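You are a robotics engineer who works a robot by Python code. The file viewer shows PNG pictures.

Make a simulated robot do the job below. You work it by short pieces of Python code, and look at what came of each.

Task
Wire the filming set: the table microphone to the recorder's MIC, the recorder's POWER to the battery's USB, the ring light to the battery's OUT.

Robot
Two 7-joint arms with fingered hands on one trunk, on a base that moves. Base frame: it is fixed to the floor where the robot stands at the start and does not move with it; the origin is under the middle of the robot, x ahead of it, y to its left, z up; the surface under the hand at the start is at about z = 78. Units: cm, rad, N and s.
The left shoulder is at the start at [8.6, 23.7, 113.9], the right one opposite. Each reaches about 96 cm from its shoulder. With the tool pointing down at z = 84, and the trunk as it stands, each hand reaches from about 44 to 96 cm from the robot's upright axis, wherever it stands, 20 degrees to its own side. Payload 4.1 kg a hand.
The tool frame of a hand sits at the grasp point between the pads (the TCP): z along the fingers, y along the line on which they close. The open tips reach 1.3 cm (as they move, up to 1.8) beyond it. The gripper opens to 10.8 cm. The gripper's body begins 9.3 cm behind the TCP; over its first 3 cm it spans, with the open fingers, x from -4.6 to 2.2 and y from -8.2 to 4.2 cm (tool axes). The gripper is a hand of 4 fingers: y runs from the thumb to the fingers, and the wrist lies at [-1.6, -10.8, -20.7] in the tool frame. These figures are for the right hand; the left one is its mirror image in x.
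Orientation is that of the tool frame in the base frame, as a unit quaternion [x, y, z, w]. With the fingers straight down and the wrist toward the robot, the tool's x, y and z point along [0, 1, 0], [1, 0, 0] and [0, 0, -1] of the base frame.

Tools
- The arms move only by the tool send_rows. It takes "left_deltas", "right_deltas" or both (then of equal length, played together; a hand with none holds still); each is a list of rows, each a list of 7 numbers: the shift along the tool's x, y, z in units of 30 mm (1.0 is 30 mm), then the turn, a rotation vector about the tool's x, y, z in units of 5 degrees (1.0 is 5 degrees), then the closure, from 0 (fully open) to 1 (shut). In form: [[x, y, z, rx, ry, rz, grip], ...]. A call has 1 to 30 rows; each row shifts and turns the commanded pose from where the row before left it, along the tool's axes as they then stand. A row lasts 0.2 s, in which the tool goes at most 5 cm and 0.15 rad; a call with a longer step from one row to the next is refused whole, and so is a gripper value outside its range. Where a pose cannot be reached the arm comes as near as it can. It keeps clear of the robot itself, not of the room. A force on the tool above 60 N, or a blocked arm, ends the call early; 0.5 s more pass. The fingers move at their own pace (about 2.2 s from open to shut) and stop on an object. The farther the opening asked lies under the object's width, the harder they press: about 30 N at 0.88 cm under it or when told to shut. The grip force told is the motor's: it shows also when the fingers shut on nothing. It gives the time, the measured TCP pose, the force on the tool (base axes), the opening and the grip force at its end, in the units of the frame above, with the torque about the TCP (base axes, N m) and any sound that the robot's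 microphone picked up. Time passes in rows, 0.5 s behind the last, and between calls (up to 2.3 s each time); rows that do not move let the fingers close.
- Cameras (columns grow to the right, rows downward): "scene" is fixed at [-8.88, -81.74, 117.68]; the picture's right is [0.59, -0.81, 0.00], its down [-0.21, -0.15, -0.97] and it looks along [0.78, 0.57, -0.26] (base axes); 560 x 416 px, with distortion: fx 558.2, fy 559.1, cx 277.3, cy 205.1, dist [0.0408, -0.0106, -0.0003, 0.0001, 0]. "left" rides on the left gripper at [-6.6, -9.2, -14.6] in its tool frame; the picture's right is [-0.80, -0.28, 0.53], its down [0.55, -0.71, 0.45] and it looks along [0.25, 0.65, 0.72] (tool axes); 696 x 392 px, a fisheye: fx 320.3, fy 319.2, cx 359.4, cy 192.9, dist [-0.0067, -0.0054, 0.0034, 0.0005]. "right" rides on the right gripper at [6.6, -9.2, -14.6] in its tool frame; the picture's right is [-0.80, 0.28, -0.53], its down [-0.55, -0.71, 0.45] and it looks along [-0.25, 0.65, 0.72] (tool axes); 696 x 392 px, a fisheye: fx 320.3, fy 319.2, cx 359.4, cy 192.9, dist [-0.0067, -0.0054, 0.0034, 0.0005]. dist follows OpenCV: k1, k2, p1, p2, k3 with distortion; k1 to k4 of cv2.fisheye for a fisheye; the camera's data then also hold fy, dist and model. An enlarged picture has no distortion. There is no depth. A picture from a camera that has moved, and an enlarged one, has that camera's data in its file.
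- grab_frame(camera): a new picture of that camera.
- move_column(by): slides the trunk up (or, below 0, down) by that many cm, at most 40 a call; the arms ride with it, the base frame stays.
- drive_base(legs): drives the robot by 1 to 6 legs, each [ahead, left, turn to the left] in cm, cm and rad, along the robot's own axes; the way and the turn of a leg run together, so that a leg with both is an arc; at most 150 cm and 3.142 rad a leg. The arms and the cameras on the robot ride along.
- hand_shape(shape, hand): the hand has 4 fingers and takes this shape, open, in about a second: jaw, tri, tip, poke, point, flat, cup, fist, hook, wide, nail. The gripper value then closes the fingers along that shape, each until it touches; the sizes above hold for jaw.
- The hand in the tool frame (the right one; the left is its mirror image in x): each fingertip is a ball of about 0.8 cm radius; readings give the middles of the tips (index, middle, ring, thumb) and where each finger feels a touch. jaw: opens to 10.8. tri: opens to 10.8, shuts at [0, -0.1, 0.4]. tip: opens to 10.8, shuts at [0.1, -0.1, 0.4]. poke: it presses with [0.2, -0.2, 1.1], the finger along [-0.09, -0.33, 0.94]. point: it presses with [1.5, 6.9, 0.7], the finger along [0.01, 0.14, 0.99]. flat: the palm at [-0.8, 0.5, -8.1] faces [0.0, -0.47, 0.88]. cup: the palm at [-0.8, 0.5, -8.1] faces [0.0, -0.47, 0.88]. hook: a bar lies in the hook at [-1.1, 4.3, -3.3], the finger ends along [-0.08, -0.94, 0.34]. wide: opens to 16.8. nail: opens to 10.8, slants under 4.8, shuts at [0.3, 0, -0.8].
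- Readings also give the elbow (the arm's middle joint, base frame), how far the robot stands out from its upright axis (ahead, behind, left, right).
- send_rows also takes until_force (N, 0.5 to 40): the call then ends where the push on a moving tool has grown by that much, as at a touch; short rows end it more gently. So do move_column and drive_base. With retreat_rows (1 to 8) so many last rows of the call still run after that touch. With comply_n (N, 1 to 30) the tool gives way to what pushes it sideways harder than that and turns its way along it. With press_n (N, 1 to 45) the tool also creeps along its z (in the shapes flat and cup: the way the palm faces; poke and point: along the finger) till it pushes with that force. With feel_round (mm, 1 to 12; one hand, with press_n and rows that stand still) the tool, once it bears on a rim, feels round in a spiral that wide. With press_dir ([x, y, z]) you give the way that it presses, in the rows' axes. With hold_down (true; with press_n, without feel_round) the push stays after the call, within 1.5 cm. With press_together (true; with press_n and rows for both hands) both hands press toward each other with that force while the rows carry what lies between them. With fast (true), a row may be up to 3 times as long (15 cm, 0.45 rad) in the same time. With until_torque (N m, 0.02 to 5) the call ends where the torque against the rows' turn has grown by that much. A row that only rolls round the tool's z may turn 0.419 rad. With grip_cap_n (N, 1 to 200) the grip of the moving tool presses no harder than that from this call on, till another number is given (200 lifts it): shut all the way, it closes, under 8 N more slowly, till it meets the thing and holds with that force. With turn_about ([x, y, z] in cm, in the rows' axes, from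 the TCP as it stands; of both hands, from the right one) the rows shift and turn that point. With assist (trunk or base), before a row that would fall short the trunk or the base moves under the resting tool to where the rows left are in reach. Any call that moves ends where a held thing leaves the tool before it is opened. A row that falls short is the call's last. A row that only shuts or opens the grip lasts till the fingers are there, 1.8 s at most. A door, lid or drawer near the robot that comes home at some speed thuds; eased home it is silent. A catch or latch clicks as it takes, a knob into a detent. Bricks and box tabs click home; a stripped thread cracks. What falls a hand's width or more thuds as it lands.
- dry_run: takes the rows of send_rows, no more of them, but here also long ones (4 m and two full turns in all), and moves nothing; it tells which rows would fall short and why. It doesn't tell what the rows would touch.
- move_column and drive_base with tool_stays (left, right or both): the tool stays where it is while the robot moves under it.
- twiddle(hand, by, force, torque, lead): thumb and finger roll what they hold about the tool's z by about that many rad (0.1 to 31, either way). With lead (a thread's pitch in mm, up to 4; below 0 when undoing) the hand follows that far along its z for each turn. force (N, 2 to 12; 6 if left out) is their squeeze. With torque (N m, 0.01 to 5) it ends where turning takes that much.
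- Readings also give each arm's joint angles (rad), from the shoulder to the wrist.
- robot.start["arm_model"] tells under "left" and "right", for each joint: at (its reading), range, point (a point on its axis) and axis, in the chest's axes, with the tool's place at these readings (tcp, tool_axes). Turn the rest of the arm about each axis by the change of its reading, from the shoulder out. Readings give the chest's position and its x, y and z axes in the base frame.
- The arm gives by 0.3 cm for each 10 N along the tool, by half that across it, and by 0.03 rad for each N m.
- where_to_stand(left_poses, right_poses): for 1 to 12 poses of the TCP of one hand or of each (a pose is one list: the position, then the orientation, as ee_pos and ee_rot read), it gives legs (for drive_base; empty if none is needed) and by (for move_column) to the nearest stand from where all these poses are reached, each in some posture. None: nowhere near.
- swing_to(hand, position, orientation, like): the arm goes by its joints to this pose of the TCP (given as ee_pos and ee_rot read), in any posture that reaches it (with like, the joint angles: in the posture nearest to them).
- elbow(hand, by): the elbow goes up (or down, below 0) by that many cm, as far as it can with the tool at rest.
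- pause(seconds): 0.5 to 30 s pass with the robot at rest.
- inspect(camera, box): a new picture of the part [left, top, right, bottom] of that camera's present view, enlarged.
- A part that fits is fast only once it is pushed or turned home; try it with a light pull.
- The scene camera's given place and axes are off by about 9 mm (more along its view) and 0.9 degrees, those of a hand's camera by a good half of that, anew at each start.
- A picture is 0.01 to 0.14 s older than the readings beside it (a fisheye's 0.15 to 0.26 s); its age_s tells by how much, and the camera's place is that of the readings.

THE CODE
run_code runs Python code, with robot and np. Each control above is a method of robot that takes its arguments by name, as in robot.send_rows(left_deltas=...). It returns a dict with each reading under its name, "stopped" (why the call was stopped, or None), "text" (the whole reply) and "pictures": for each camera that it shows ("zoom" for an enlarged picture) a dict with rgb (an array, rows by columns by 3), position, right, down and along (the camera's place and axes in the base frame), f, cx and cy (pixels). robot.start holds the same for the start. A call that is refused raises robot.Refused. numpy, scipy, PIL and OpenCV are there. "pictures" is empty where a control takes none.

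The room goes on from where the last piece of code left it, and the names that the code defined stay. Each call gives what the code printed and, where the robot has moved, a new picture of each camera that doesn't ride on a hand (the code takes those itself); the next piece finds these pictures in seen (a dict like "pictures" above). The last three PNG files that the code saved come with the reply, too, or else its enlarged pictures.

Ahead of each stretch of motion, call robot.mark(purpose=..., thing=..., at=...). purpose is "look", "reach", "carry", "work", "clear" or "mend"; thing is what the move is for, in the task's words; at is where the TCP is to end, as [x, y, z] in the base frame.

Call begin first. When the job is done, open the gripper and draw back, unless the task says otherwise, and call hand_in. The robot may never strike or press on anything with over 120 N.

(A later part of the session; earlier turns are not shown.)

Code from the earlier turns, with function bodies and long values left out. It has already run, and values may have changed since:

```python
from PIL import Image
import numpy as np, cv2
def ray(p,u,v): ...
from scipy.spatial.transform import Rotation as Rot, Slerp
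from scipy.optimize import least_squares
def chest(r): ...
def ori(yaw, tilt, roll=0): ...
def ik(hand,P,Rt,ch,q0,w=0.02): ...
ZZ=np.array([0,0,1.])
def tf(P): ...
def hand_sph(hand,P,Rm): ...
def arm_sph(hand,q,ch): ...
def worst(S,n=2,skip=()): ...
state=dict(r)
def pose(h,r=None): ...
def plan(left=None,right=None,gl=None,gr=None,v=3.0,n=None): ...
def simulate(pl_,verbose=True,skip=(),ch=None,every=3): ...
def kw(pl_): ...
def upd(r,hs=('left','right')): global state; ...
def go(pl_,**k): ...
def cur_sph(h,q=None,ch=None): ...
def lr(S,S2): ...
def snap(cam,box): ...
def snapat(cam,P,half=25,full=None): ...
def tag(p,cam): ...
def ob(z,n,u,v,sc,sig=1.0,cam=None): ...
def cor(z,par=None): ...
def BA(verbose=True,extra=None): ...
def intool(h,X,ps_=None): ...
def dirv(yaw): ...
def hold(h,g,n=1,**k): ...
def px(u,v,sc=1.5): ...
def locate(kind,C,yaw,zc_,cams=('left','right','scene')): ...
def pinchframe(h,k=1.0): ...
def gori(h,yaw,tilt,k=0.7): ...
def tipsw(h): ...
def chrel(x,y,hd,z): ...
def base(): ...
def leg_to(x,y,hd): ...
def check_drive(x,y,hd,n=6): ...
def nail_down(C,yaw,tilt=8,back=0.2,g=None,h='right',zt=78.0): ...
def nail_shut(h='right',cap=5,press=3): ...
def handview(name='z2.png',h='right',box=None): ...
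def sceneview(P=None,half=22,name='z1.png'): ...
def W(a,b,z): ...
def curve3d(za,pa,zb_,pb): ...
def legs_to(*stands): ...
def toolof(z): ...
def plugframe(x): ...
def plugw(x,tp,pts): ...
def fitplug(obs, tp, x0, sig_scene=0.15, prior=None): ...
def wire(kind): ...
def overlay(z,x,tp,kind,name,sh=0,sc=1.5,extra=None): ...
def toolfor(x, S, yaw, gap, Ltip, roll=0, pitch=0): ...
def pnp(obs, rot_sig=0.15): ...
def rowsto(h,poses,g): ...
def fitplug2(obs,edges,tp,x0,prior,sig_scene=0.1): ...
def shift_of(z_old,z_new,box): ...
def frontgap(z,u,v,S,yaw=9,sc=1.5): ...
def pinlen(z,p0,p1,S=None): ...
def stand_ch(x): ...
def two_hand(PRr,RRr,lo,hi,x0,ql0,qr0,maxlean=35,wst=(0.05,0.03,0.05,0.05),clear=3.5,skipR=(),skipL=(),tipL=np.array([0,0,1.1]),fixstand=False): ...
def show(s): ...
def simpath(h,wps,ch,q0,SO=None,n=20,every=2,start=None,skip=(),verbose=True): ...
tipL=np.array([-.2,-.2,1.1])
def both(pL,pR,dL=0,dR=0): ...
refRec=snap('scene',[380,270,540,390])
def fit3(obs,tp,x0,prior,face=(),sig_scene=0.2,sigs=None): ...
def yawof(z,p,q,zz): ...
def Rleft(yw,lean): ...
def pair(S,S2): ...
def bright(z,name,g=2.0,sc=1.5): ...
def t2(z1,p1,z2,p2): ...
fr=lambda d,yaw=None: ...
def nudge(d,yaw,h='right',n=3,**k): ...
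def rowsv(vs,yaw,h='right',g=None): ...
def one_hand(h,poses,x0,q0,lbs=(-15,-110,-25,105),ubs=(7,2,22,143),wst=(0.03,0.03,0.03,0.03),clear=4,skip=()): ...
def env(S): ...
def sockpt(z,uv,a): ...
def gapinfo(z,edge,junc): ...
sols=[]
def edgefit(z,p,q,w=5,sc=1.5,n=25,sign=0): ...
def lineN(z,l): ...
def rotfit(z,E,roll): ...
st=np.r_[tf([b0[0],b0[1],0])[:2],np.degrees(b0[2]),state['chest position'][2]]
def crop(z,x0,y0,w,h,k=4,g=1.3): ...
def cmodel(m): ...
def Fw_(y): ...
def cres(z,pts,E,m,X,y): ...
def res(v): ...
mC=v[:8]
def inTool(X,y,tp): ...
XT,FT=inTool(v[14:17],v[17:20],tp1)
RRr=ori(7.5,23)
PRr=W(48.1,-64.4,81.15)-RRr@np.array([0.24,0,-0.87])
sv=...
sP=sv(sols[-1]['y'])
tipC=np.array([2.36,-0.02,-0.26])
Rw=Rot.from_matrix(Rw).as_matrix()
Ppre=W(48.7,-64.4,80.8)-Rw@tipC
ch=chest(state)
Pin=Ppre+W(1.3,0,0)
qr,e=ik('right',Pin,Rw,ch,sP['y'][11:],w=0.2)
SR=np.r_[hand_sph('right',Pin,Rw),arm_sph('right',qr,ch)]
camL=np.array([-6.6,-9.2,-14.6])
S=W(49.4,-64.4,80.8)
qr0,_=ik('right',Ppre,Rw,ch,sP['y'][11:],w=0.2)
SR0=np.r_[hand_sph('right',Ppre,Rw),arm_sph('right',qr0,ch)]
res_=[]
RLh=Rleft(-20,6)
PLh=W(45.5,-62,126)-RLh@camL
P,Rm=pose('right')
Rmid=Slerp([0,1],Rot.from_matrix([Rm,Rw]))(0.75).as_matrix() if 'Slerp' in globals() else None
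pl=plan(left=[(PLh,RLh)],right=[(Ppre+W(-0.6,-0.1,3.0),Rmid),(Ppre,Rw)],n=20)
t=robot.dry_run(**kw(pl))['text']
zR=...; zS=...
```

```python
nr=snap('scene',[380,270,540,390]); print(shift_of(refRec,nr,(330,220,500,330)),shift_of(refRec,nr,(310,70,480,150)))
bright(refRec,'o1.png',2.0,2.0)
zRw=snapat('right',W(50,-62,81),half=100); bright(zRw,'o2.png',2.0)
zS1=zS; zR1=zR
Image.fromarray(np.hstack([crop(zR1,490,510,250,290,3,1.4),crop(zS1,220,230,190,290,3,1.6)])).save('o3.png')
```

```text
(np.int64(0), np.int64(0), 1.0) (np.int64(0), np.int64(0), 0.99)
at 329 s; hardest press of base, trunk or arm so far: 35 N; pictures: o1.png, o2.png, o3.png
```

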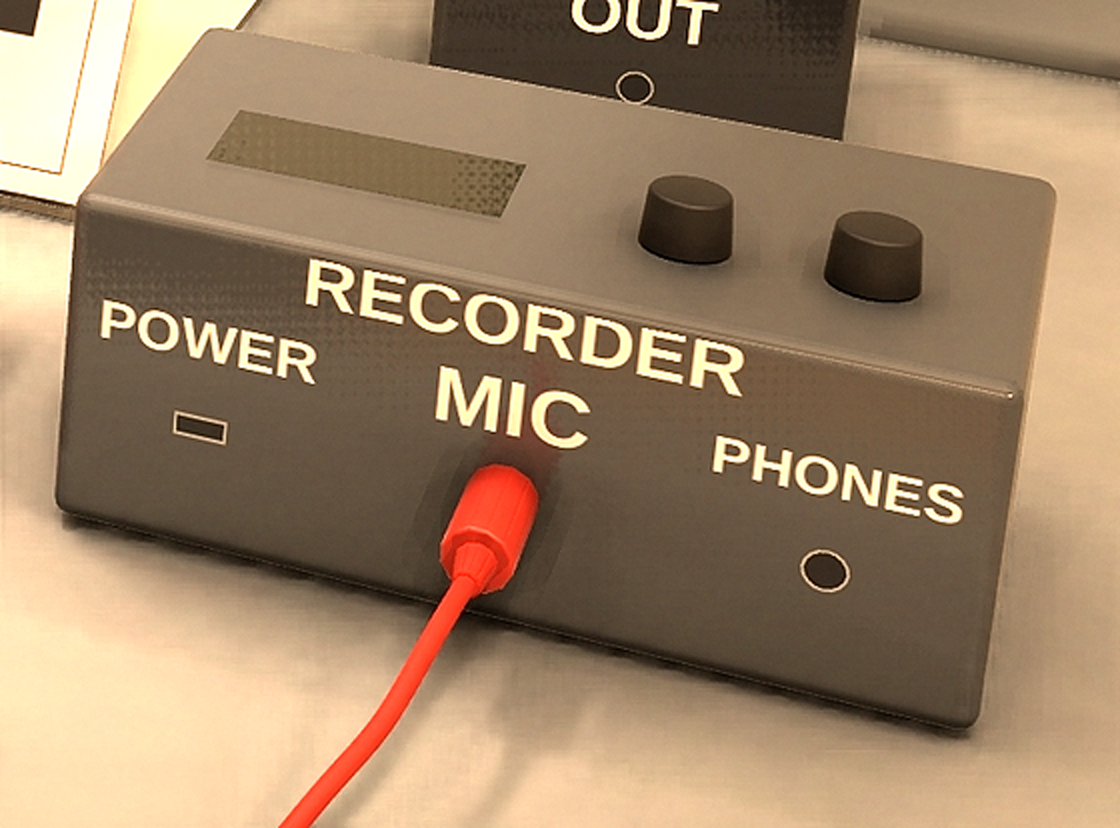

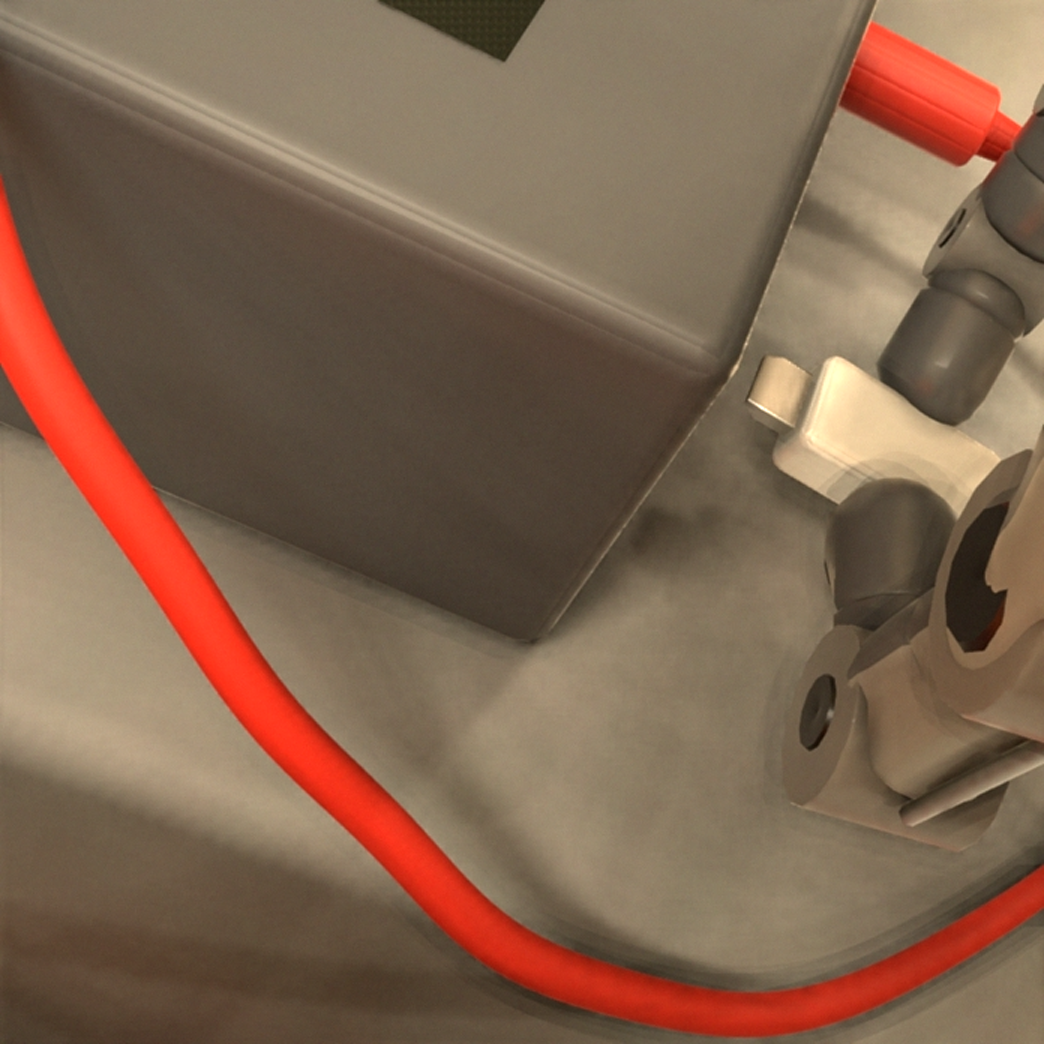

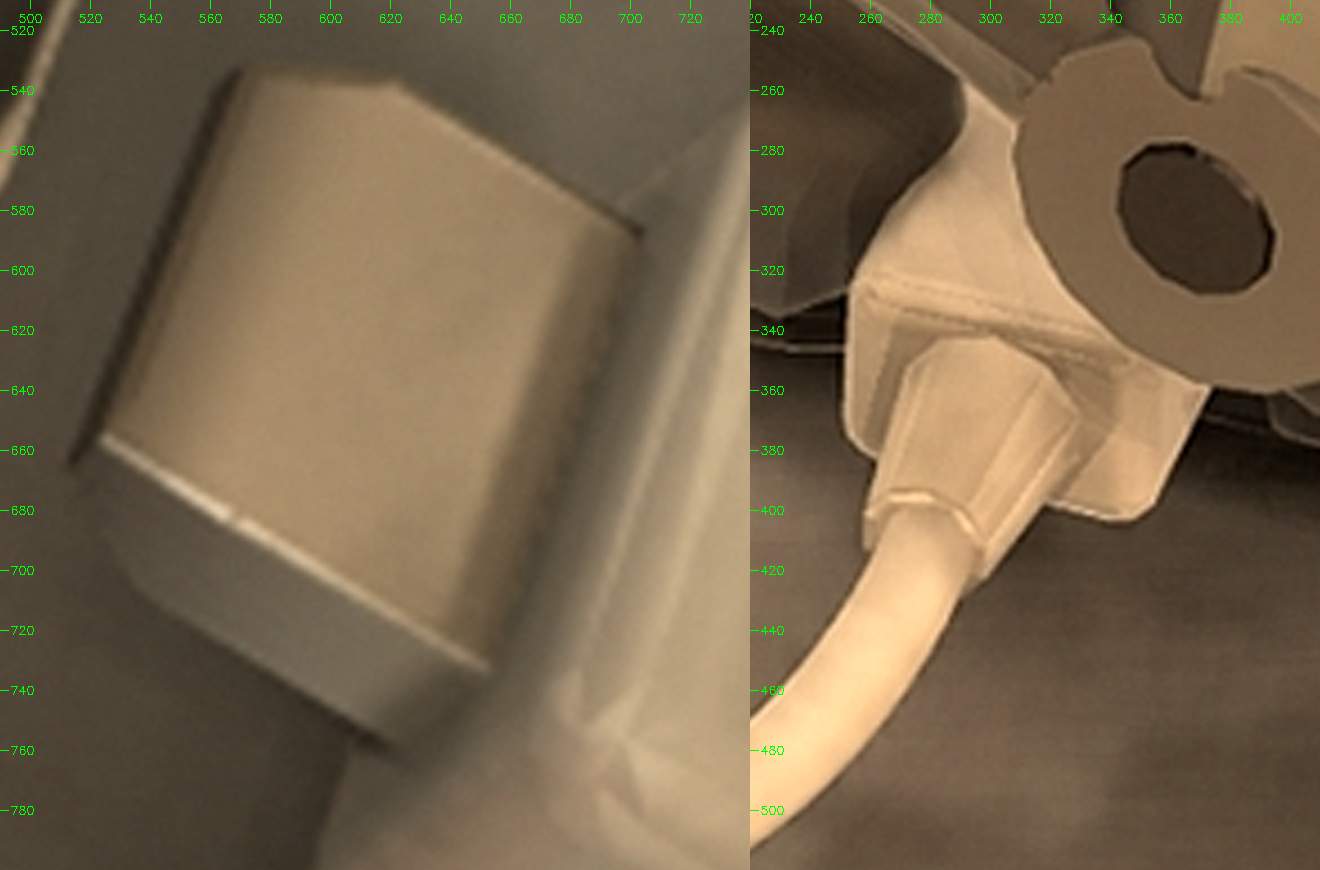

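```python
def camadj(z,t,rv=(0,0,0)):
    c_=cor(z); Rr=Rot.from_rotvec(np.radians(rv)); c_['position']=np.array(c_['position'])+t
    for k in ('right','down','along'): c_[k]=Rr.apply(np.array(c_[k]))
    return c_
def silh(c_,l,Q,ax,out_dir,rb):
    o=[]
    for uv in l:
        p_,d=ray(c_,*uv); n_=np.cross(d,ax); n_/=np.linalg.norm(n_)
        if n_@out_dir<0: n_=-n_
        o.append((p_-Q)@n_-rb)
    return np.array(o)
def ptres(c_,X,uv):
    p_,d=ray(c_,*uv); e=X-p_; e=e-(e@d)*d; return np.array([e@np.array(c_['right']),e@np.array(c_['down'])])
ef=lambda z,p,q,sc=1.5,w=4:edgefit(z,p,q,w=w,sc=sc)
LS=dict(vert=ef(refRec,(74,230),(58,480),2.0,3),topl=ef(refRec,(110,158),(200,42),2.0,3),bot=(np.array([px(75,517,2),px(420,598,2)]),0),bot2=(np.array([px(560,632,2),px(950,726,2)]),0))
LRw=dict(topf=ef(zRw,(832,120),(745,350),w=3),vert=ef(zRw,(715,400),(555,620),w=3),botl=ef(zRw,(175,497),(505,634)))
LR1=dict(topf=ef(zR1,(700,15),(505,525),w=3),vert=ef(zR1,(455,620),(160,1030),w=3))
E2=dict(far=ef(zR1,(795,544),(880,594)),bot=ef(zR1,(620,860),(765,944)))
for E in (LS,LRw,LR1,E2): print({k:((v[0]*1.5).round(0).tolist(),v[1]) for k,v in E.items()})
pts2=dict(A=(622,536),B=(570,533),C=(524,656),D=(513,666),E=(537,707),F=(653,733),G=(704,587),H=(620,760))
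P15=lambda *uvs:np.array([px(*uv) for uv in uvs])
def recframe(v):
    ax=dirv(9+v[3]); sd_=np.cross(ZZ,ax); O=W(v[0],v[1],0); return O,ax,sd_
def recres(v,cS,cW,cR,LRw_,LR1_,disp):
    O,ax,sd_=recframe(v); zt,rb=v[2],v[4]; o=[]
    Qv=O+rb*ax-rb*sd_; Qt=Qv+(zt-rb)*ZZ; Qb=Qv+(78.05+rb)*ZZ; S=O+v[5]*sd_+v[6]*ZZ; Dp=O+v[7]*ax+v[8]*sd_+zt*ZZ
    o+=list(silh(cS,LS['vert'][0],Qv,ZZ,sd_,rb)/.02)+list(silh(cS,LS['topl'][0],Qt,ax,sd_+ZZ,rb)/.02)+list(silh(cS,np.r_[LS['bot'][0],LS['bot2'][0]],Qb,sd_,-ax-ZZ,rb)/.06)
    o+=list(ptres(cS,S,px(200,427.5,2))/.015)+list(ptres(cS,Dp,px(206,158,2))/.025)
    for c_,L_ in ((cW,LRw_),(cR,LR1_)):
        if 'topf' in L_: o+=list(silh(c_,L_['topf'][0],Qt,sd_,-ax,rb)/.015)
        if 'vert' in L_: o+=list(silh(c_,L_['vert'][0],Qv,ZZ,-ax,rb)/.015)
        if 'botl' in L_: o+=list(silh(c_,L_['botl'][0],Qb,ax,sd_-ZZ,rb)/.03)
    o+=list(ptres(cW,Dp,px(*disp))/.015)+[(rb-0.3)/0.1]
    return o,S
def res(y):
    v=y[:9]; X=y[9:12]; an=y[12:15]; tR=y[15:18]; rR=y[18:21]; tS=y[21:24]; Lb=y[24]
    cS=camadj(refRec,tS); cS1=camadj(zS1,tS); cW=camadj(zRw,tR,rR); cR=camadj(zR1,tR,rR)
    o,S=recres(v,cS,cW,cR,LRw,LR1,(505,62))
    F=Fw_(an); M=cmodel(mC); w,h,rb=mC[6],mC[7],0.12
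    for k,uv in pts2.items(): o+=list(ptres(cR,X+F@M[k],px(*uv))/0.008)
    o+=list(silh(cR,E2['far'][0],X+F@[0,w-rb,-h+rb],F[:,0],F@[0,1,-1],rb)/.007)+list(silh(cR,E2['bot'][0],X+F@[0,-w+rb,h-rb],F[:,0],F@[0,-1,1],rb)/.007)
    xr=-Lb+rb
    o+=list(silh(cS1,P15((252,330),(252,368)),X+F@[xr,-w+rb,0],F[:,2],-F[:,1],rb)/.02)+list(silh(cS1,P15((322,398),(340,402)),X+F@[xr,0,h-rb],F[:,1],F@[-1,0,1],rb)/.02)
    o+=list(silh(cS1,P15((358,393),(372,363)),X+F@[0,w-rb,h-rb],F[:,0],F@[0,1,1],rb)/.02)+list(silh(cS1,P15((257,313),(266,300)),X+F@[0,-w+rb,-h+rb],F[:,0],F@[0,-1,-1],rb)/.03)
    return np.r_[o,tR/0.25,rR/0.3,tS/0.25,(Lb-2.78)/0.04]
tp=toolof(zR1); y0=np.r_[49.7,-61.3,85.3,0,0.3,-3.1,80.8,3.2,-2,tp[0]+tp[1]@XT,9,3,0,np.zeros(9),2.78]
r=least_squares(res,y0); y=r.x; Cv=np.linalg.inv(r.jac.T@r.jac)
def tipoff(y):
    O,ax,sd_=recframe(y); S=O+y[5]*sd_+y[6]*ZZ; T=y[9:12]+Fw_(y[12:15])[:,0]*mC[2]; return np.array([(T-S)@ax,(T-S)@sd_,(T-S)[2]])
J=np.array([(tipoff(y+1e-4*e)-tipoff(y))/1e-4 for e in np.eye(len(y))]).T
print('rec',y[:9].round(2),'plug ang',y[12:15].round(1),np.sqrt(np.diag(Cv))[12:15].round(1),'tR',tf(y[15:18]).round(2),y[18:21].round(2),'tS',tf(y[21:24]).round(2),y[24].round(2))
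print('tip - socket',tipoff(y).round(2),'sd',np.sqrt(np.diag(J@Cv@J.T)).round(2)); print(r.fun.round(1)); yPW=y.copy()
```

```text
{'vert': ([[55.0, 172.0], [41.0, 360.0]], 0.08), 'topl': ([[81.0, 117.0], [148.0, 30.0]], 0.04), 'bot': ([[56.0, 387.0], [315.0, 448.0]], 0), 'bot2': ([[420.0, 474.0], [712.0, 544.0]], 0)}
{'topf': ([[830.0, 119.0], [742.0, 349.0]], 0.14), 'vert': ([[712.0, 398.0], [557.0, 622.0]], 0.44), 'botl': ([[176.0, 495.0], [504.0, 635.0]], 0.11)}
{'topf': ([[699.0, 14.0], [503.0, 524.0]], 0.11), 'vert': ([[453.0, 619.0], [163.0, 1032.0]], 0.82)}
{'far': ([[795.0, 543.0], [879.0, 595.0]], 0.08), 'bot': ([[620.0, 858.0], [765.0, 944.0]], 0.07)}
rec [ 49.67 -61.31  85.38   0.17   0.35  -2.96  80.8    2.98  -1.99] plug ang [8.4 9.8 1.4] [0.5 0.8 0.9] tR [-0.03 -0.11 -0.11] [ 0.02 -0.2   0.11] tS [ 0.03  0.11 -0.04] 2.78
tip - socket [-0.86 -0.12  0.05] sd [0.02 0.03 0.04]
[ 0.4  0.3 -0.6  0.1  0.6 -0.1 -0.1 -0.1 -0.  -0.  -0.1  0.6 -0.4 -0.5 -0.8  0.  -0.5 -0.   0.1  0.1  0.7  0.6 -0.1 -0.   0.5 -0.1  0.2  0.3 -1.6 -0.8  1.
 -0.5  0.2  0.3  0.   0.4  0.5 -0.1 -0.1  1.  -1.2  0.8  0.7  0.3  0.3  0.2 -1.2  0.4 -0.1 -0.  -0.1  0.9  0.  -0.  -0.5 -0.4  0.1 -0.7  0.4  0.   0.5 -0.2
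 -0.1]
at 329 s; hardest press of base, trunk or arm so far: 35 N; pictures: none, as the robot has not moved
```

```python
ch=chest(state)
SL=cur_sph('left',np.array(state['left_joint angles']),ch); SR=cur_sph('right',np.array(state['right_joint angles']),ch); print(pair(SL,SR))
P,Rm=pose('right'); Pref=P.copy()
rows=rowsv([(0.2,0.05,-0.03),(0.2,0.05,-0.03),(0.15,0.02,-0.02)]+[(0.08,0,0)]*9,9)
print(robot.dry_run(right_deltas=rows)['text'])
robot.mark(purpose='work',thing="push the USB-C plug into the recorder's POWER",at=[float(x) for x in P+W(1.2,0.12,-0.05)])
r=robot.send_rows(right_deltas=rows,until_force=2.5); upd(r,('right',))
print('moved',tf(pose('right')[0]-P).round(2),'F',tf(np.array(state['right_contact_force'])).round(1))
zR=snapat('right',W(48.7,-64.4,80.8),half=36); bright(zR,'o1.png',1.6)
zS=snapat('scene',W(46.5,-64.4,80.8),half=30); bright(zS,'o3.png',1.5)
print(shift_of(zS1,zS,(165,205,245,285)),shift_of(zS1,zS,(490,160,555,300)))
```

```text
(2.8, 16, 23)
every row is in reach
right fingertips at the last pose, as now bent (base frame): [[57.5, -57.1, 81.0], [55.3, -55.5, 85.9], [53.4, -55.6, 86.4], [57.0, -54.6, 80.9]]
t 331.2 stopped stopped in row 11 (right hand): the force on the tool changed by as much as was asked; the commanded pose now lies on the row's line, as far along as the tool got base [-0.25, -43.24, 0.124] chest z 131.36 out [69.7, 28.9, 31.8, 37.9]
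right pos [56.88, -55.87, 80.0] rot [0.994, 0.063, 0.083, 0.019] F [-0.5, 0.0, 0.3] T [0.02, -0.01, 0.02] w 1.0 gf 6.4 
   tips [0.27, 1.22, -0.67] [0.13, -1.29, -0.99] elb [49.25, -66.87, 125.08] q [1.351, 0.466, -2.011, 1.414, -1.957, 1.44, -0.089]
  >> right_touch: [[0.11, 0.78, -0.79], -, -, [0.09, -0.56, -0.69]]
  >> right joints allow a turn about the tool's z of: [3.491, -1.396]
  >> hardest press of base, trunk or arm so far: 35 N
  >> stops so far: 3
  >> stopped in row 11 (right hand): the force on the tool changed by as much as was asked; the commanded pose now lies on the row's line, as far along as the tool got
moved [ 0.91  0.19 -0.2 ] F [-0.5  0.1  0.3]
(np.int64(6), np.int64(-13), 0.91) (np.int64(0), np.int64(0), 0.99)
at 331 s; hardest press of base, trunk or arm so far: 35 N; pictures: scene, o1.png, o3.png
```

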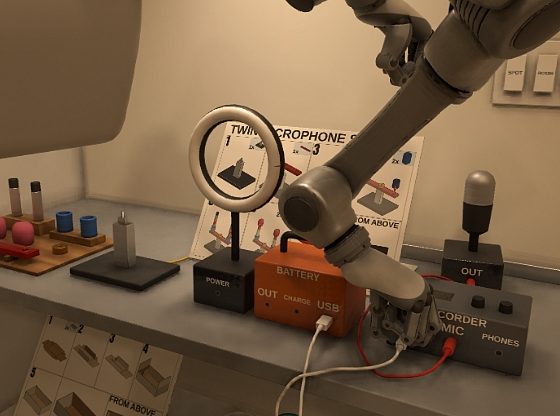

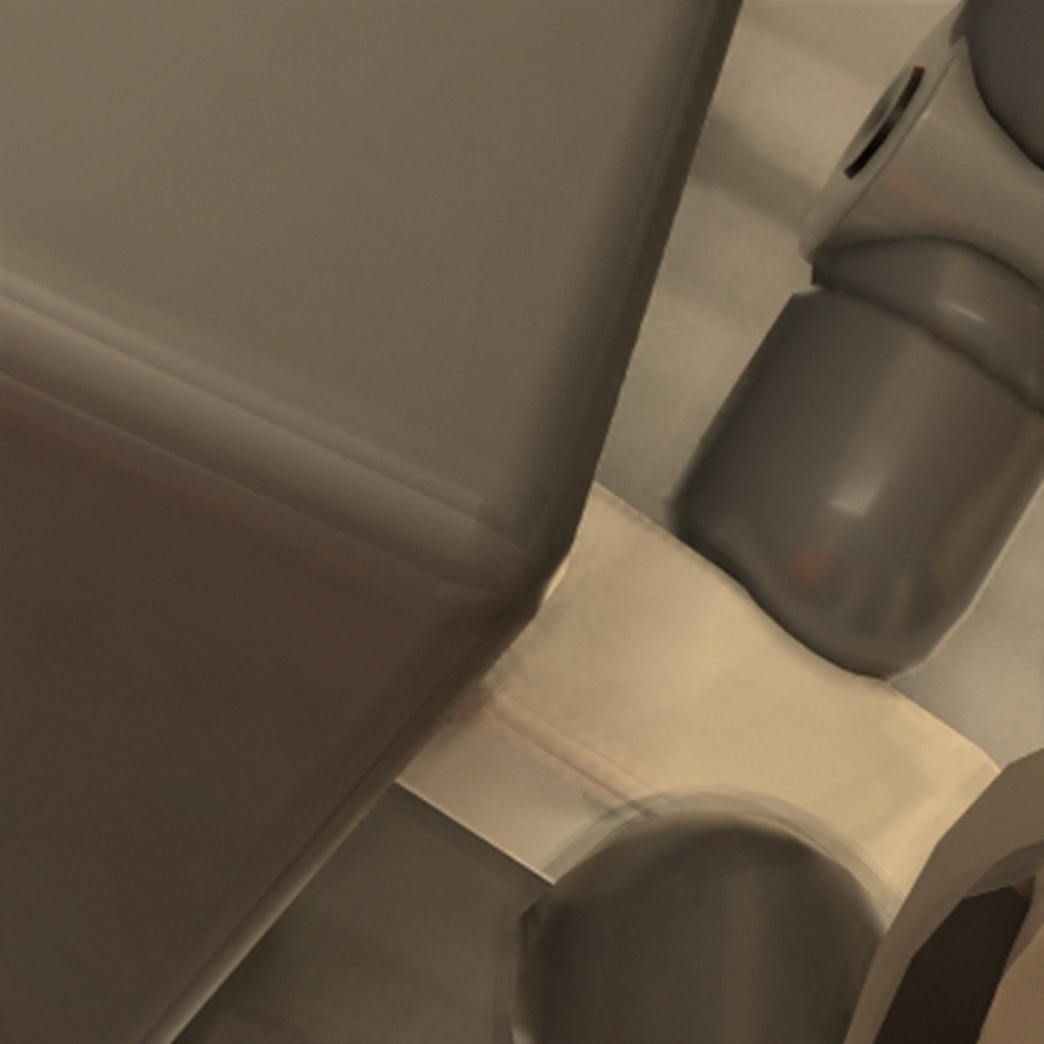

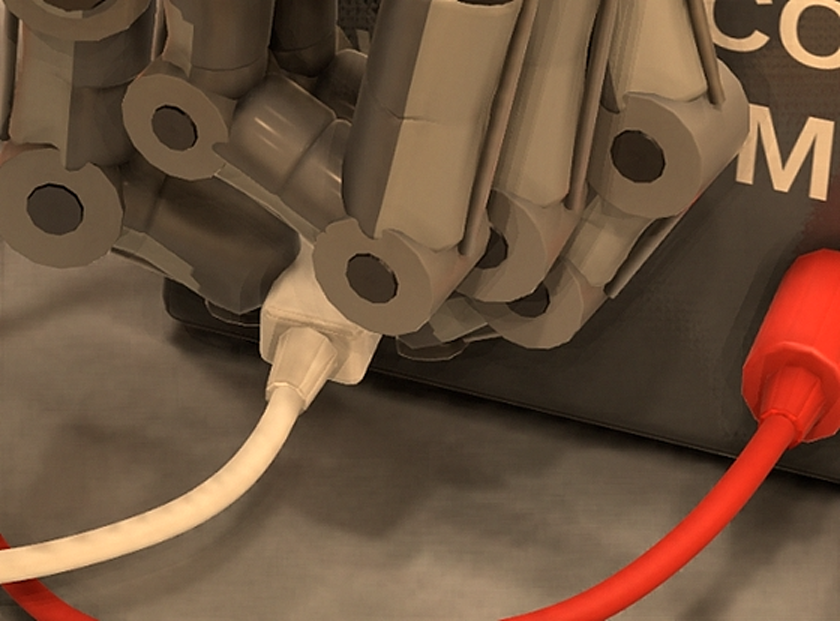

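```python
zR2=zR; zS2=zS
Image.fromarray(np.hstack([crop(zR2,380,460,330,430,2,1.5),crop(zS2,230,220,215,215,4,1.6)])).save('o3.png')
Image.fromarray(crop(zR1,570,510,330,430,2,1.5)).save('o2.png')
zRw2=snapat('right',W(50,-62,81),half=100); bright(zRw2,'o1.png',2.0)
```

```text
at 331 s; hardest press of base, trunk or arm so far: 35 N; pictures: o3.png, o2.png, o1.png
```

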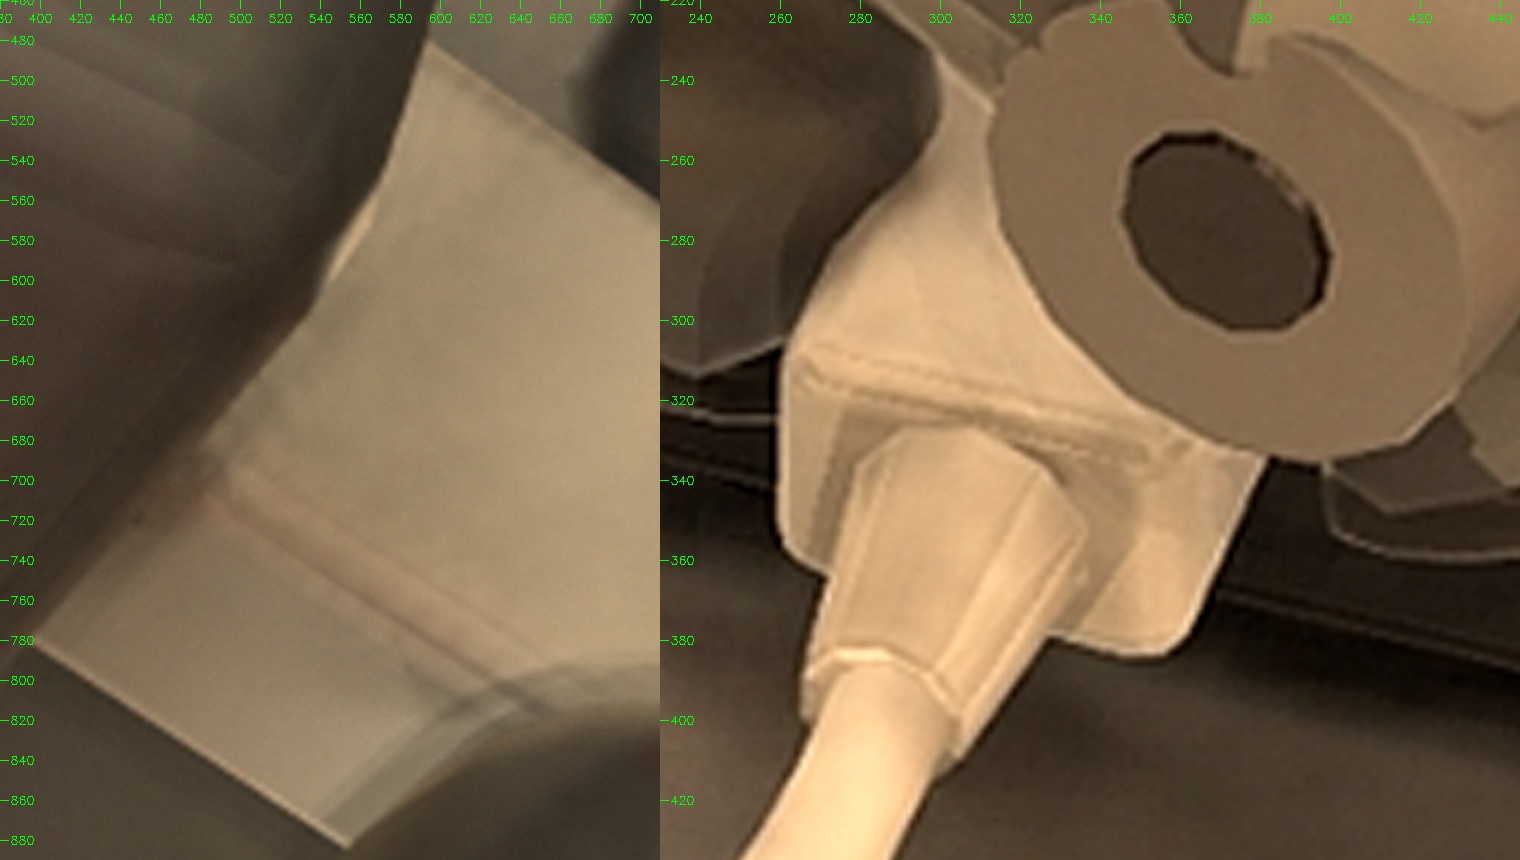

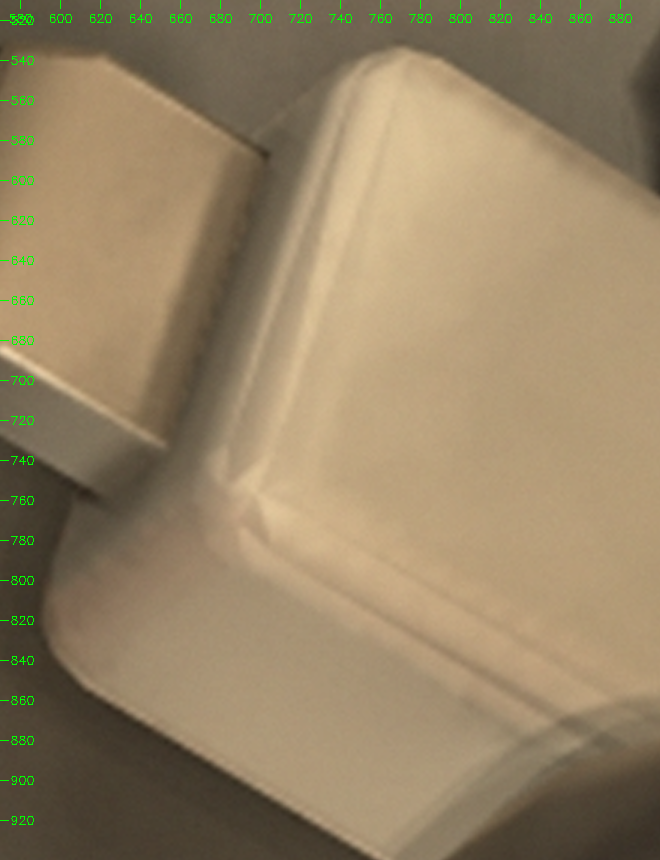

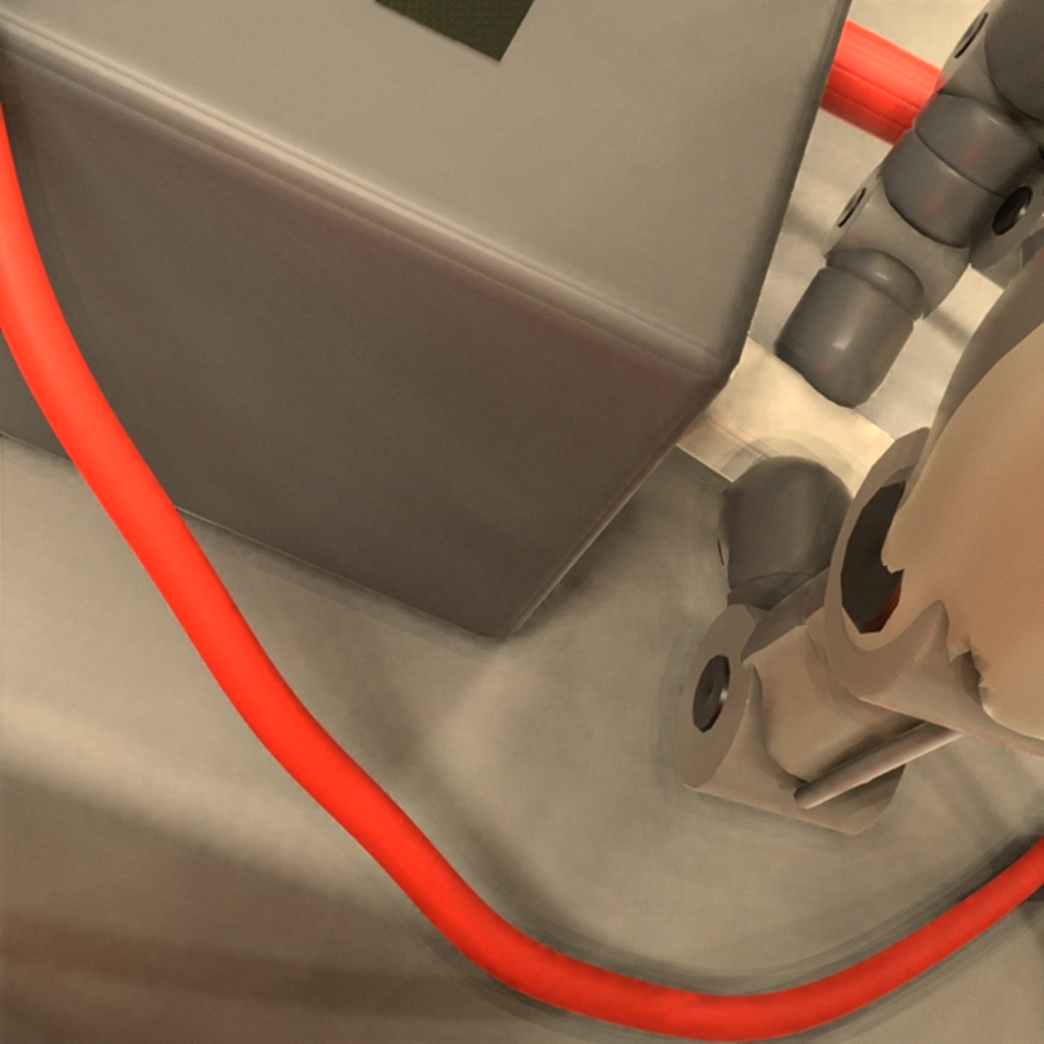

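```python
y=yPW; F1=Fw_(y[12:15]); X1=y[9:12]; cR1_=camadj(zR1,y[15:18],y[18:21]); cS1_=camadj(zS1,y[21:24])
def toplug(c_,uv,k,val):
    o,d=ray(c_,*px(*uv)); o=F1.T@(o-X1); d=F1.T@d; return o+d*(val-o[k])/d[k]
KK=toplug(cR1_,(695,765),2,-0.40); RE=toplug(cS1_,(278,394),0,-3.75); RB=toplug(cS1_,(297,342),0,-2.8); print(KK.round(2),RE.round(2),RB.round(2))
def refit(zR_,zRw_,zS_,obs,prev):
    LRw_={k:ef(zRw_,*v,w=3) for k,v in obs['rw'].items()}; LR_={k:ef(zR_,*v,w=3) for k,v in obs['r1'].items()}; E_={k:ef(zR_,*v) for k,v in obs['body'].items()}
    def res(u):
        X=u[:3]; an=u[3:6]; tR=u[6:9]; rR=u[9:12]; v=yPW[:9]; tS=yPW[21:24]
        cS=camadj(refRec,tS); cS1=camadj(zS_,tS); cW=camadj(zRw_,tR,rR); cR=camadj(zR_,tR,rR)
        o,S=recres(v,cS,cW,cR,LRw_,LR_,obs['disp']); o=o[12:]
        F=Fw_(an); w,h,rb=mC[6],mC[7],0.12; xr=-2.78+rb
        for k in E_:
            sg=1 if k.startswith('far') else -1; o+=list(silh(cR,E_[k][0],X+F@[0,sg*(w-rb),sg*(-h+rb)],F[:,0],F@[0,sg,-sg],rb)/.007)
        if 'K' in obs: o+=list(ptres(cR,X+F@KK,px(*obs['K']))/0.04)
        for k,uv in obs.get('pin',{}).items(): o+=list(ptres(cR,X+F@cmodel(mC)[k],px(*uv))/0.01)
        s=obs['s']
        if 'lv' in s: o+=list(silh(cS1,P15(*s['lv']),X+F@[xr,-w+rb,0],F[:,2],-F[:,1],rb)/.02)
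        if 'br' in s: o+=list(silh(cS1,P15(*s['br']),X+F@[xr,0,h-rb],F[:,1],F@[-1,0,1],rb)/.02)
        if 'rb' in s: o+=list(silh(cS1,P15(*s['rb']),X+F@[0,w-rb,h-rb],F[:,0],F@[0,1,1],rb)/.02)
        if 'RE' in s: o+=list(ptres(cS1,X+F@RE,px(*s['RE']))/0.02)
        if 'RB' in s: o+=list(ptres(cS1,X+F@RB,px(*s['RB']))/0.025)
        return np.r_[o,tR/0.25,(rR-yPW[18:21])/0.25,(an[2]-1.4)/3]
    r=least_squares(res,prev); u=r.x; Cv=np.linalg.inv(r.jac.T@r.jac)
    f=lambda u:tipoff(np.r_[yPW[:9],u[:6]]); J=np.array([(f(u+1e-4*e)-f(u))/1e-4 for e in np.eye(12)]).T
    print('ang',u[3:6].round(1),np.sqrt(np.diag(Cv))[3:6].round(1),'tip - socket',f(u).round(2),'sd',np.sqrt(np.diag(J@Cv@J.T)).round(2),'tR',tf(u[6:9]).round(2)); print(r.fun.round(1)); return u
obs=dict(rw=dict(topf=((818,115),(750,325)),vert=((670,452),(520,620)),botl=((190,513),(485,634))),r1=dict(topf=((738,15),(600,465)),vert=((390,790),(185,1030))),disp=(500,61),
  body=dict(far=((602,486),(660,526)),far2=((905,692),(965,735)),bot=((403,784),(545,878))),K=(486,700),
  s=dict(lv=((260,315),(260,350)),br=((330,380),(350,384)),rb=((366,372),(380,338)),RE=(284.5,382),RB=(304,326)))
u2=refit(zR2,zRw2,zS2,obs,np.r_[X1+W(0.9,0.1,-0.1),9,13,1,yPW[15:21]])
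```

```text
[-0.12 -0.62 -0.4 ] [-3.75 -0.04 -0.27] [-2.8  -0.07 -0.4 ]
ang [ 8.4 13.8  0.4] [0.5 0.7 1.2] tip - socket [0.03 0.01 0.04] sd [0.03 0.03 0.03] tR [-0.1  -0.1  -0.11]
[-0.4 -0.3 -0.8  0.  -0.4  0.   0.1 -0.1  1.   0.2 -0.3 -0.2  0.5  0.5  0.2  0.   0.2  0.3  0.6  0.3  0.1 -0.4 -0.7  0.8  0.1 -0.2 -0.6  0.3 -0.  -0.3  0.5
 -0.3 -0.5 -0.4  0.3 -0.2 -0.  -0.3]
at 331 s; hardest press of base, trunk or arm so far: 35 N; pictures: none, as the robot has not moved
```

```python
P,Rm=pose('right'); piv=np.array([0.17,-0.03,-0.78]); G0=P+Rm@piv
wps=[]
for f in (0.25,0.5,0.75,1.0):
    Rf_=Rot.from_rotvec(ZZ*np.radians(0.6*f)).as_matrix()@Rm@Rot.from_euler('y',15*f,degrees=True).as_matrix(); Gf=G0+W(0.04,-0.02,0.5)*min(1,f*1.33); wps.append((Gf-Rf_@piv,Rf_))
pl=plan(right=wps,n=10); qs=simulate(pl,every=5,skip=('table',))
ch=chest(state); SR=cur_sph('right',qs['right'],ch)
ql,_=ik('left',sP['PL'],sP['RL'],ch,sP['y'][4:11],w=0.2); print('LR at contact',pair(cur_sph('left',ql,ch),SR))
Rhalf=wps[1][1]; pd=[float(x) for x in Rhalf.T@dirv(9)]
rows=[[0,0,0,0,0,0,1.0]]*3+pl['right']['rows']+[[0,0,0,0,0,0,1.0]]*2
t=robot.dry_run(right_deltas=rows)['text']; print(t)
if t.startswith('every row'):
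    r=robot.send_rows(right_deltas=rows,press_n=3.5,press_dir=pd); upd(r,('right',))
    P2,R2_=pose('right'); print('pivot moved',tf(P2+R2_@piv-G0).round(2),'F',tf(np.array(state['right_contact_force'])).round(1))
    zR=snapat('right',W(48.7,-64.4,80.8),half=36); bright(zR,'o1.png',1.6)
    zS=snapat('scene',W(46.5,-64.4,80.8),half=30); bright(zS,'o3.png',1.5)
    print(shift_of(zS1,zS,(490,160,555,300)))
```

```text
0  r [ 57. -56.  80.] e0.0 elb[ 50. -67. 125.] [(1.1, 'handle', 16), (1.1, 'rec', 0)] LR 3.0
5  r [ 57. -56.  80.] e0.0 elb[ 50. -66. 125.] [(1.2, 'rec', 0), (2.4, 'bat', 11)] LR 2.6
10  r [ 57. -56.  81.] e0.0 elb[ 49. -66. 124.] [(1.2, 'rec', 0), (3.1, 'bat', 11)] LR 2.2
q end {'right': array([ 1.35,  0.44, -2.06,  1.53, -2.17,  1.48,  0.24])}
LR at contact (4.3, 25, 25)
every row is in reach
right fingertips at the last pose, as now bent (base frame): [[57.2, -57.2, 81.4], [53.7, -55.8, 85.9], [51.8, -56.0, 85.8], [56.7, -54.6, 81.4]]
t 334.4 stopped None base [-0.25, -43.24, 0.124] chest z 131.35 out [69.7, 28.9, 31.8, 36.6]
right pos [57.37, -55.88, 80.48] rot [0.975, 0.072, 0.211, 0.01] F [-3.7, 0.0, -1.0] T [-0.02, -0.03, -0.01] w 0.97 gf 9.6 
   tips [0.25, 1.23, -0.79] [0.24, -1.23, -0.94] elb [49.29, -65.99, 124.76] q [1.358, 0.438, -2.065, 1.536, -2.166, 1.477, 0.236]
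  >> left_mean force: [0.19, 0.05, -0.32]
  >> right_mean force: [-3.42, -0.32, -0.73]
  >> right_touch: [[0.16, 0.77, -0.84], -, -, [0.03, -0.6, -0.67]]
  >> right joints allow a turn about the tool's z of: [3.316, -0.698]
  >> hardest press of base, trunk or arm so far: 35 N
  >> stops so far: 3
pivot moved [ 0.28 -0.08  0.46] F [-3.7  0.6 -1. ]
(np.int64(0), np.int64(0), 0.98)
at 334 s; hardest press of base, trunk or arm so far: 35 N; pictures: scene, o1.png, o3.png
```

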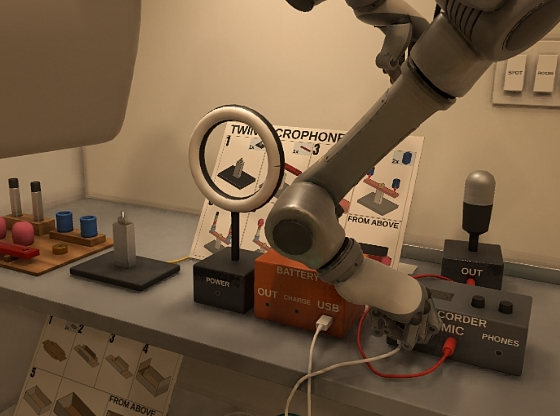

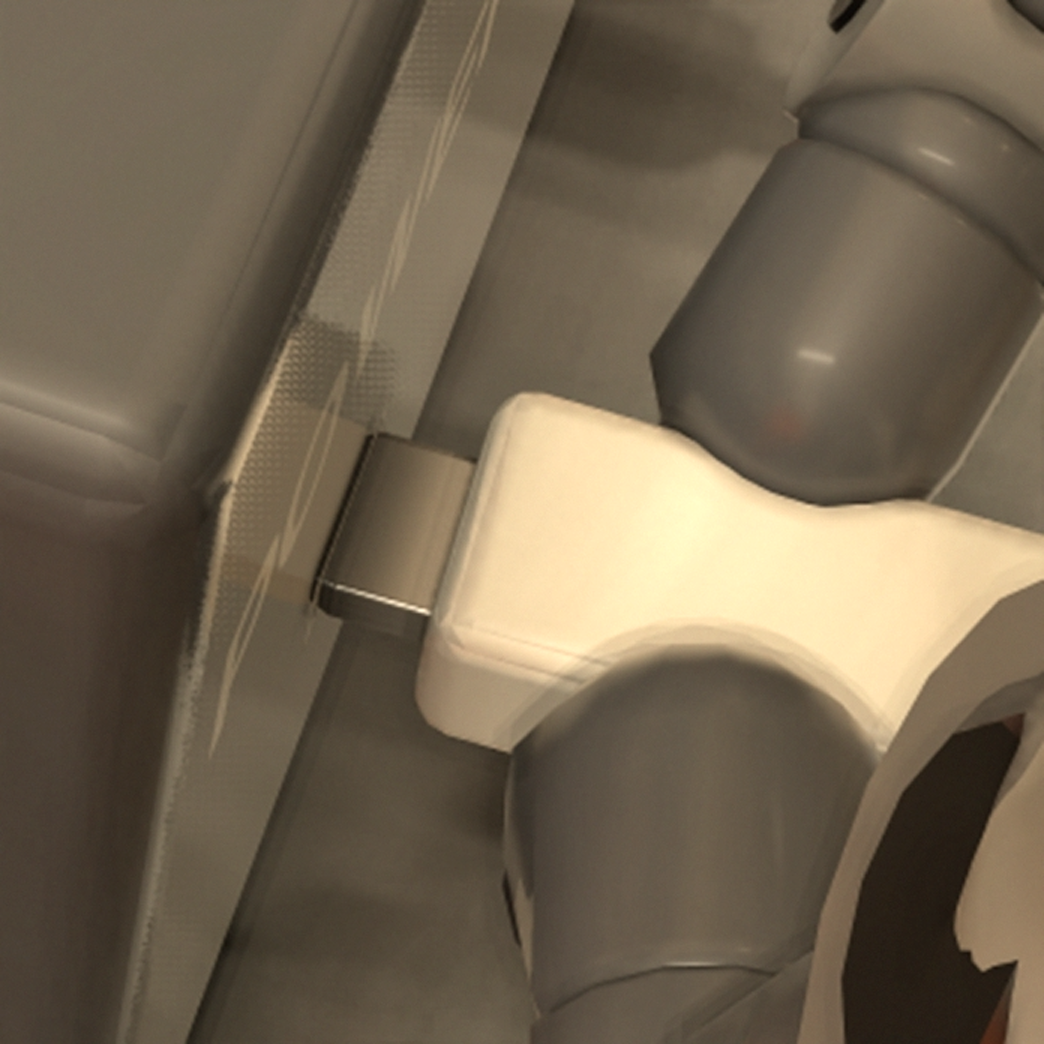

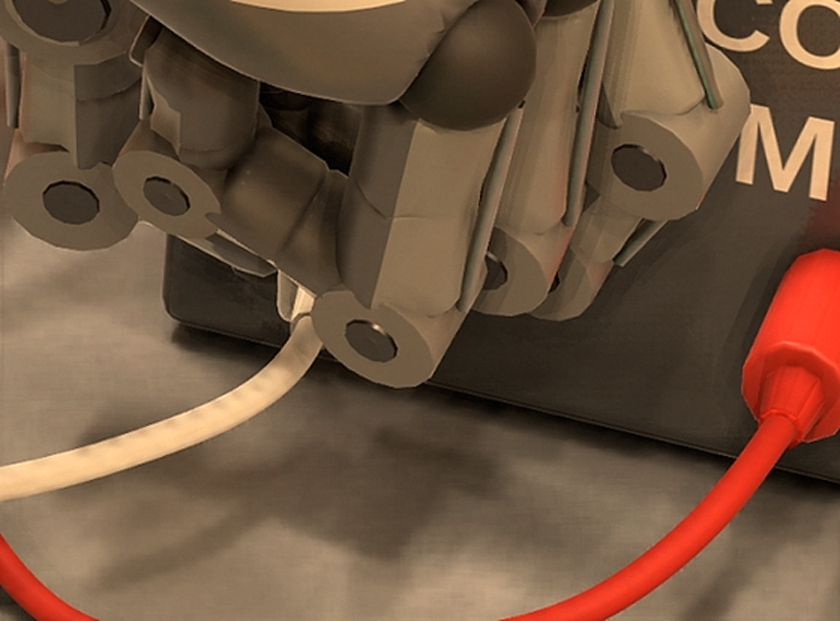

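```python
E3=dict(far=ef(zR,(545,395),(655,425)),far2=ef(zR,(935,503),(1035,535)),bot=ef(zR,(445,735),(505,751)),front=ef(zR,(480,455),(434,605),w=3))
print({k:((v[0]*1.5).round(0).tolist(),v[1]) for k,v in E3.items()})
for roll in (-3,0,3): print(rotfit(zR,E3,roll))
ch=chest(state); qR=np.array(state['right_joint angles']); SR=cur_sph('right',qR,ch); qL=np.array(state['left_joint angles'])
PLc,RLc=pose('left')
for yw,lean,ca,cb in [(-20,24,57.2,-66.1),(-20,15,57.2,-66.1),(-20,15,58.3,-66.5),(-30,15,58.3,-66.5),(-30,24,58.3,-66.5),(-20,24,58.3,-66.5)]:
    RL=Rleft(yw,lean); PL=W(ca,cb,85.4)-RL@tipL
    wps=[(PLc+W(2.5,-1,-10),Rleft(yw,(6+lean)/2)),(PL+W(0.3,0,4),RL),(PL,RL)]
    pl=plan(left=wps,v=2.5); q=qL.copy(); ls=[]
    for i in range(len(pl['left']['P'])):
        q,e=ik('left',pl['left']['P'][i],pl['left']['R'][i].as_matrix(),ch,q,w=0.2); ls.append(pair(cur_sph('left',q,ch),SR))
    print(yw,lean,ca,ls[::3],ls[-1],q.round(2),worst(cur_sph('left',q,ch)[11:],2),robot.dry_run(**kw(pl))['text'][:110])
```

```text
{'far': ([[545.0, 393.0], [655.0, 425.0]], 0.2), 'far2': ([[934.0, 504.0], [1035.0, 532.0]], 0.17), 'bot': ([[445.0, 734.0], [505.0, 751.0]], 0.18), 'front': ([[480.0, 455.0], [435.0, 605.0]], 0.18)}
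(array([11.4, -0. ]), 'pitch', np.float64(-0.0), array([-0.1,  0.2, -0. ]))
(array([11.4,  0.1]), 'pitch', np.float64(0.1), array([-0.1,  0.3, -0. ]))
(array([11.5,  0.2]), 'pitch', np.float64(0.2), array([-0.1,  0.3, -0. ]))
-20 24 57.2 [(2.3, 17, 22), (0.8, 17, 23), (-2.6, 17, 24), (-6.8, 15, 25), (-9.3, 15, 26)] (-8.5, 15, 26) [ 1.21  0.06 -1.9   1.23  0.01 -1.05  2.05] [(5.8, 'rec', 0), (7.2, 'bat', 0)] left hand would fall short: row 5, 6, 7, 8, 9, 10, 11, 12, 13, 14 (row 5: the arm would meet the other arm; sh
-20 15 57.2 [(2.3, 17, 22), (1.2, 17, 23), (-1.7, 17, 24), (-4.6, 15, 25), (-6.3, 15, 26)] (-6.9, 15, 26) [ 1.26  0.06 -1.86  1.24  0.24 -0.98  1.91] [(7.1, 'rec', 0), (7.9, 'handle', 2)] left hand would fall short: row 5, 6, 7, 8, 9, 10, 11, 12, 13, 14 (row 5: the arm would meet the other arm; sh
-20 15 58.3 [(2.3, 17, 22), (1.2, 17, 23), (-1.7, 17, 24), (-4.1, 15, 25), (-5.5, 15, 25)] (-5.7, 15, 26) [ 1.27  0.04 -1.86  1.19  0.26 -0.94  1.89] [(7.1, 'rec', 0), (7.8, 'ring', 13)] left hand would fall short: row 5, 6, 7, 8, 9, 10, 11, 12, 13, 14 (row 5: the arm would meet the other arm; sh
-30 15 58.3 [(2.3, 17, 22), (2.3, 17, 23), (-0.7, 17, 24), (-2.4, 17, 25), (-4.5, 15, 26)] (-4.9, 15, 26) [ 1.21  0.1  -1.79  1.2   0.17 -0.79  1.74] [(5.9, 'ring', 14), (7.0, 'handle', 3)] left hand would fall short: row 6, 7, 8, 9, 10, 11, 12, 13, 14 (row 6: the arm would meet the other arm; short
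-30 24 58.3 [(2.3, 17, 22), (2.1, 17, 23), (-1.3, 17, 25), (-3.4, 15, 25), (-7.0, 15, 26)] (-6.5, 15, 26) [ 1.14  0.12 -1.78  1.19 -0.13 -0.82  1.89] [(5.7, 'handle', 3), (5.7, 'rec', 0)] left hand would fall short: row 6, 7, 8, 9, 10, 11, 12, 13, 14 (row 6: the arm would meet the other arm; short
-20 24 58.3 [(2.3, 17, 22), (0.8, 17, 23), (-2.6, 17, 24), (-6.4, 15, 25), (-8.2, 15, 26)] (-7.5, 15, 26) [ 1.21  0.04 -1.9   1.18  0.02 -1.01  2.04] [(5.7, 'rec', 0), (7.1, 'handle', 2)] left hand would fall short: row 5, 6, 7, 8, 9, 10, 11, 12, 13, 14 (row 5: the arm would meet the other arm; sh
at 334 s; hardest press of base, trunk or arm so far: 35 N; pictures: scene
```

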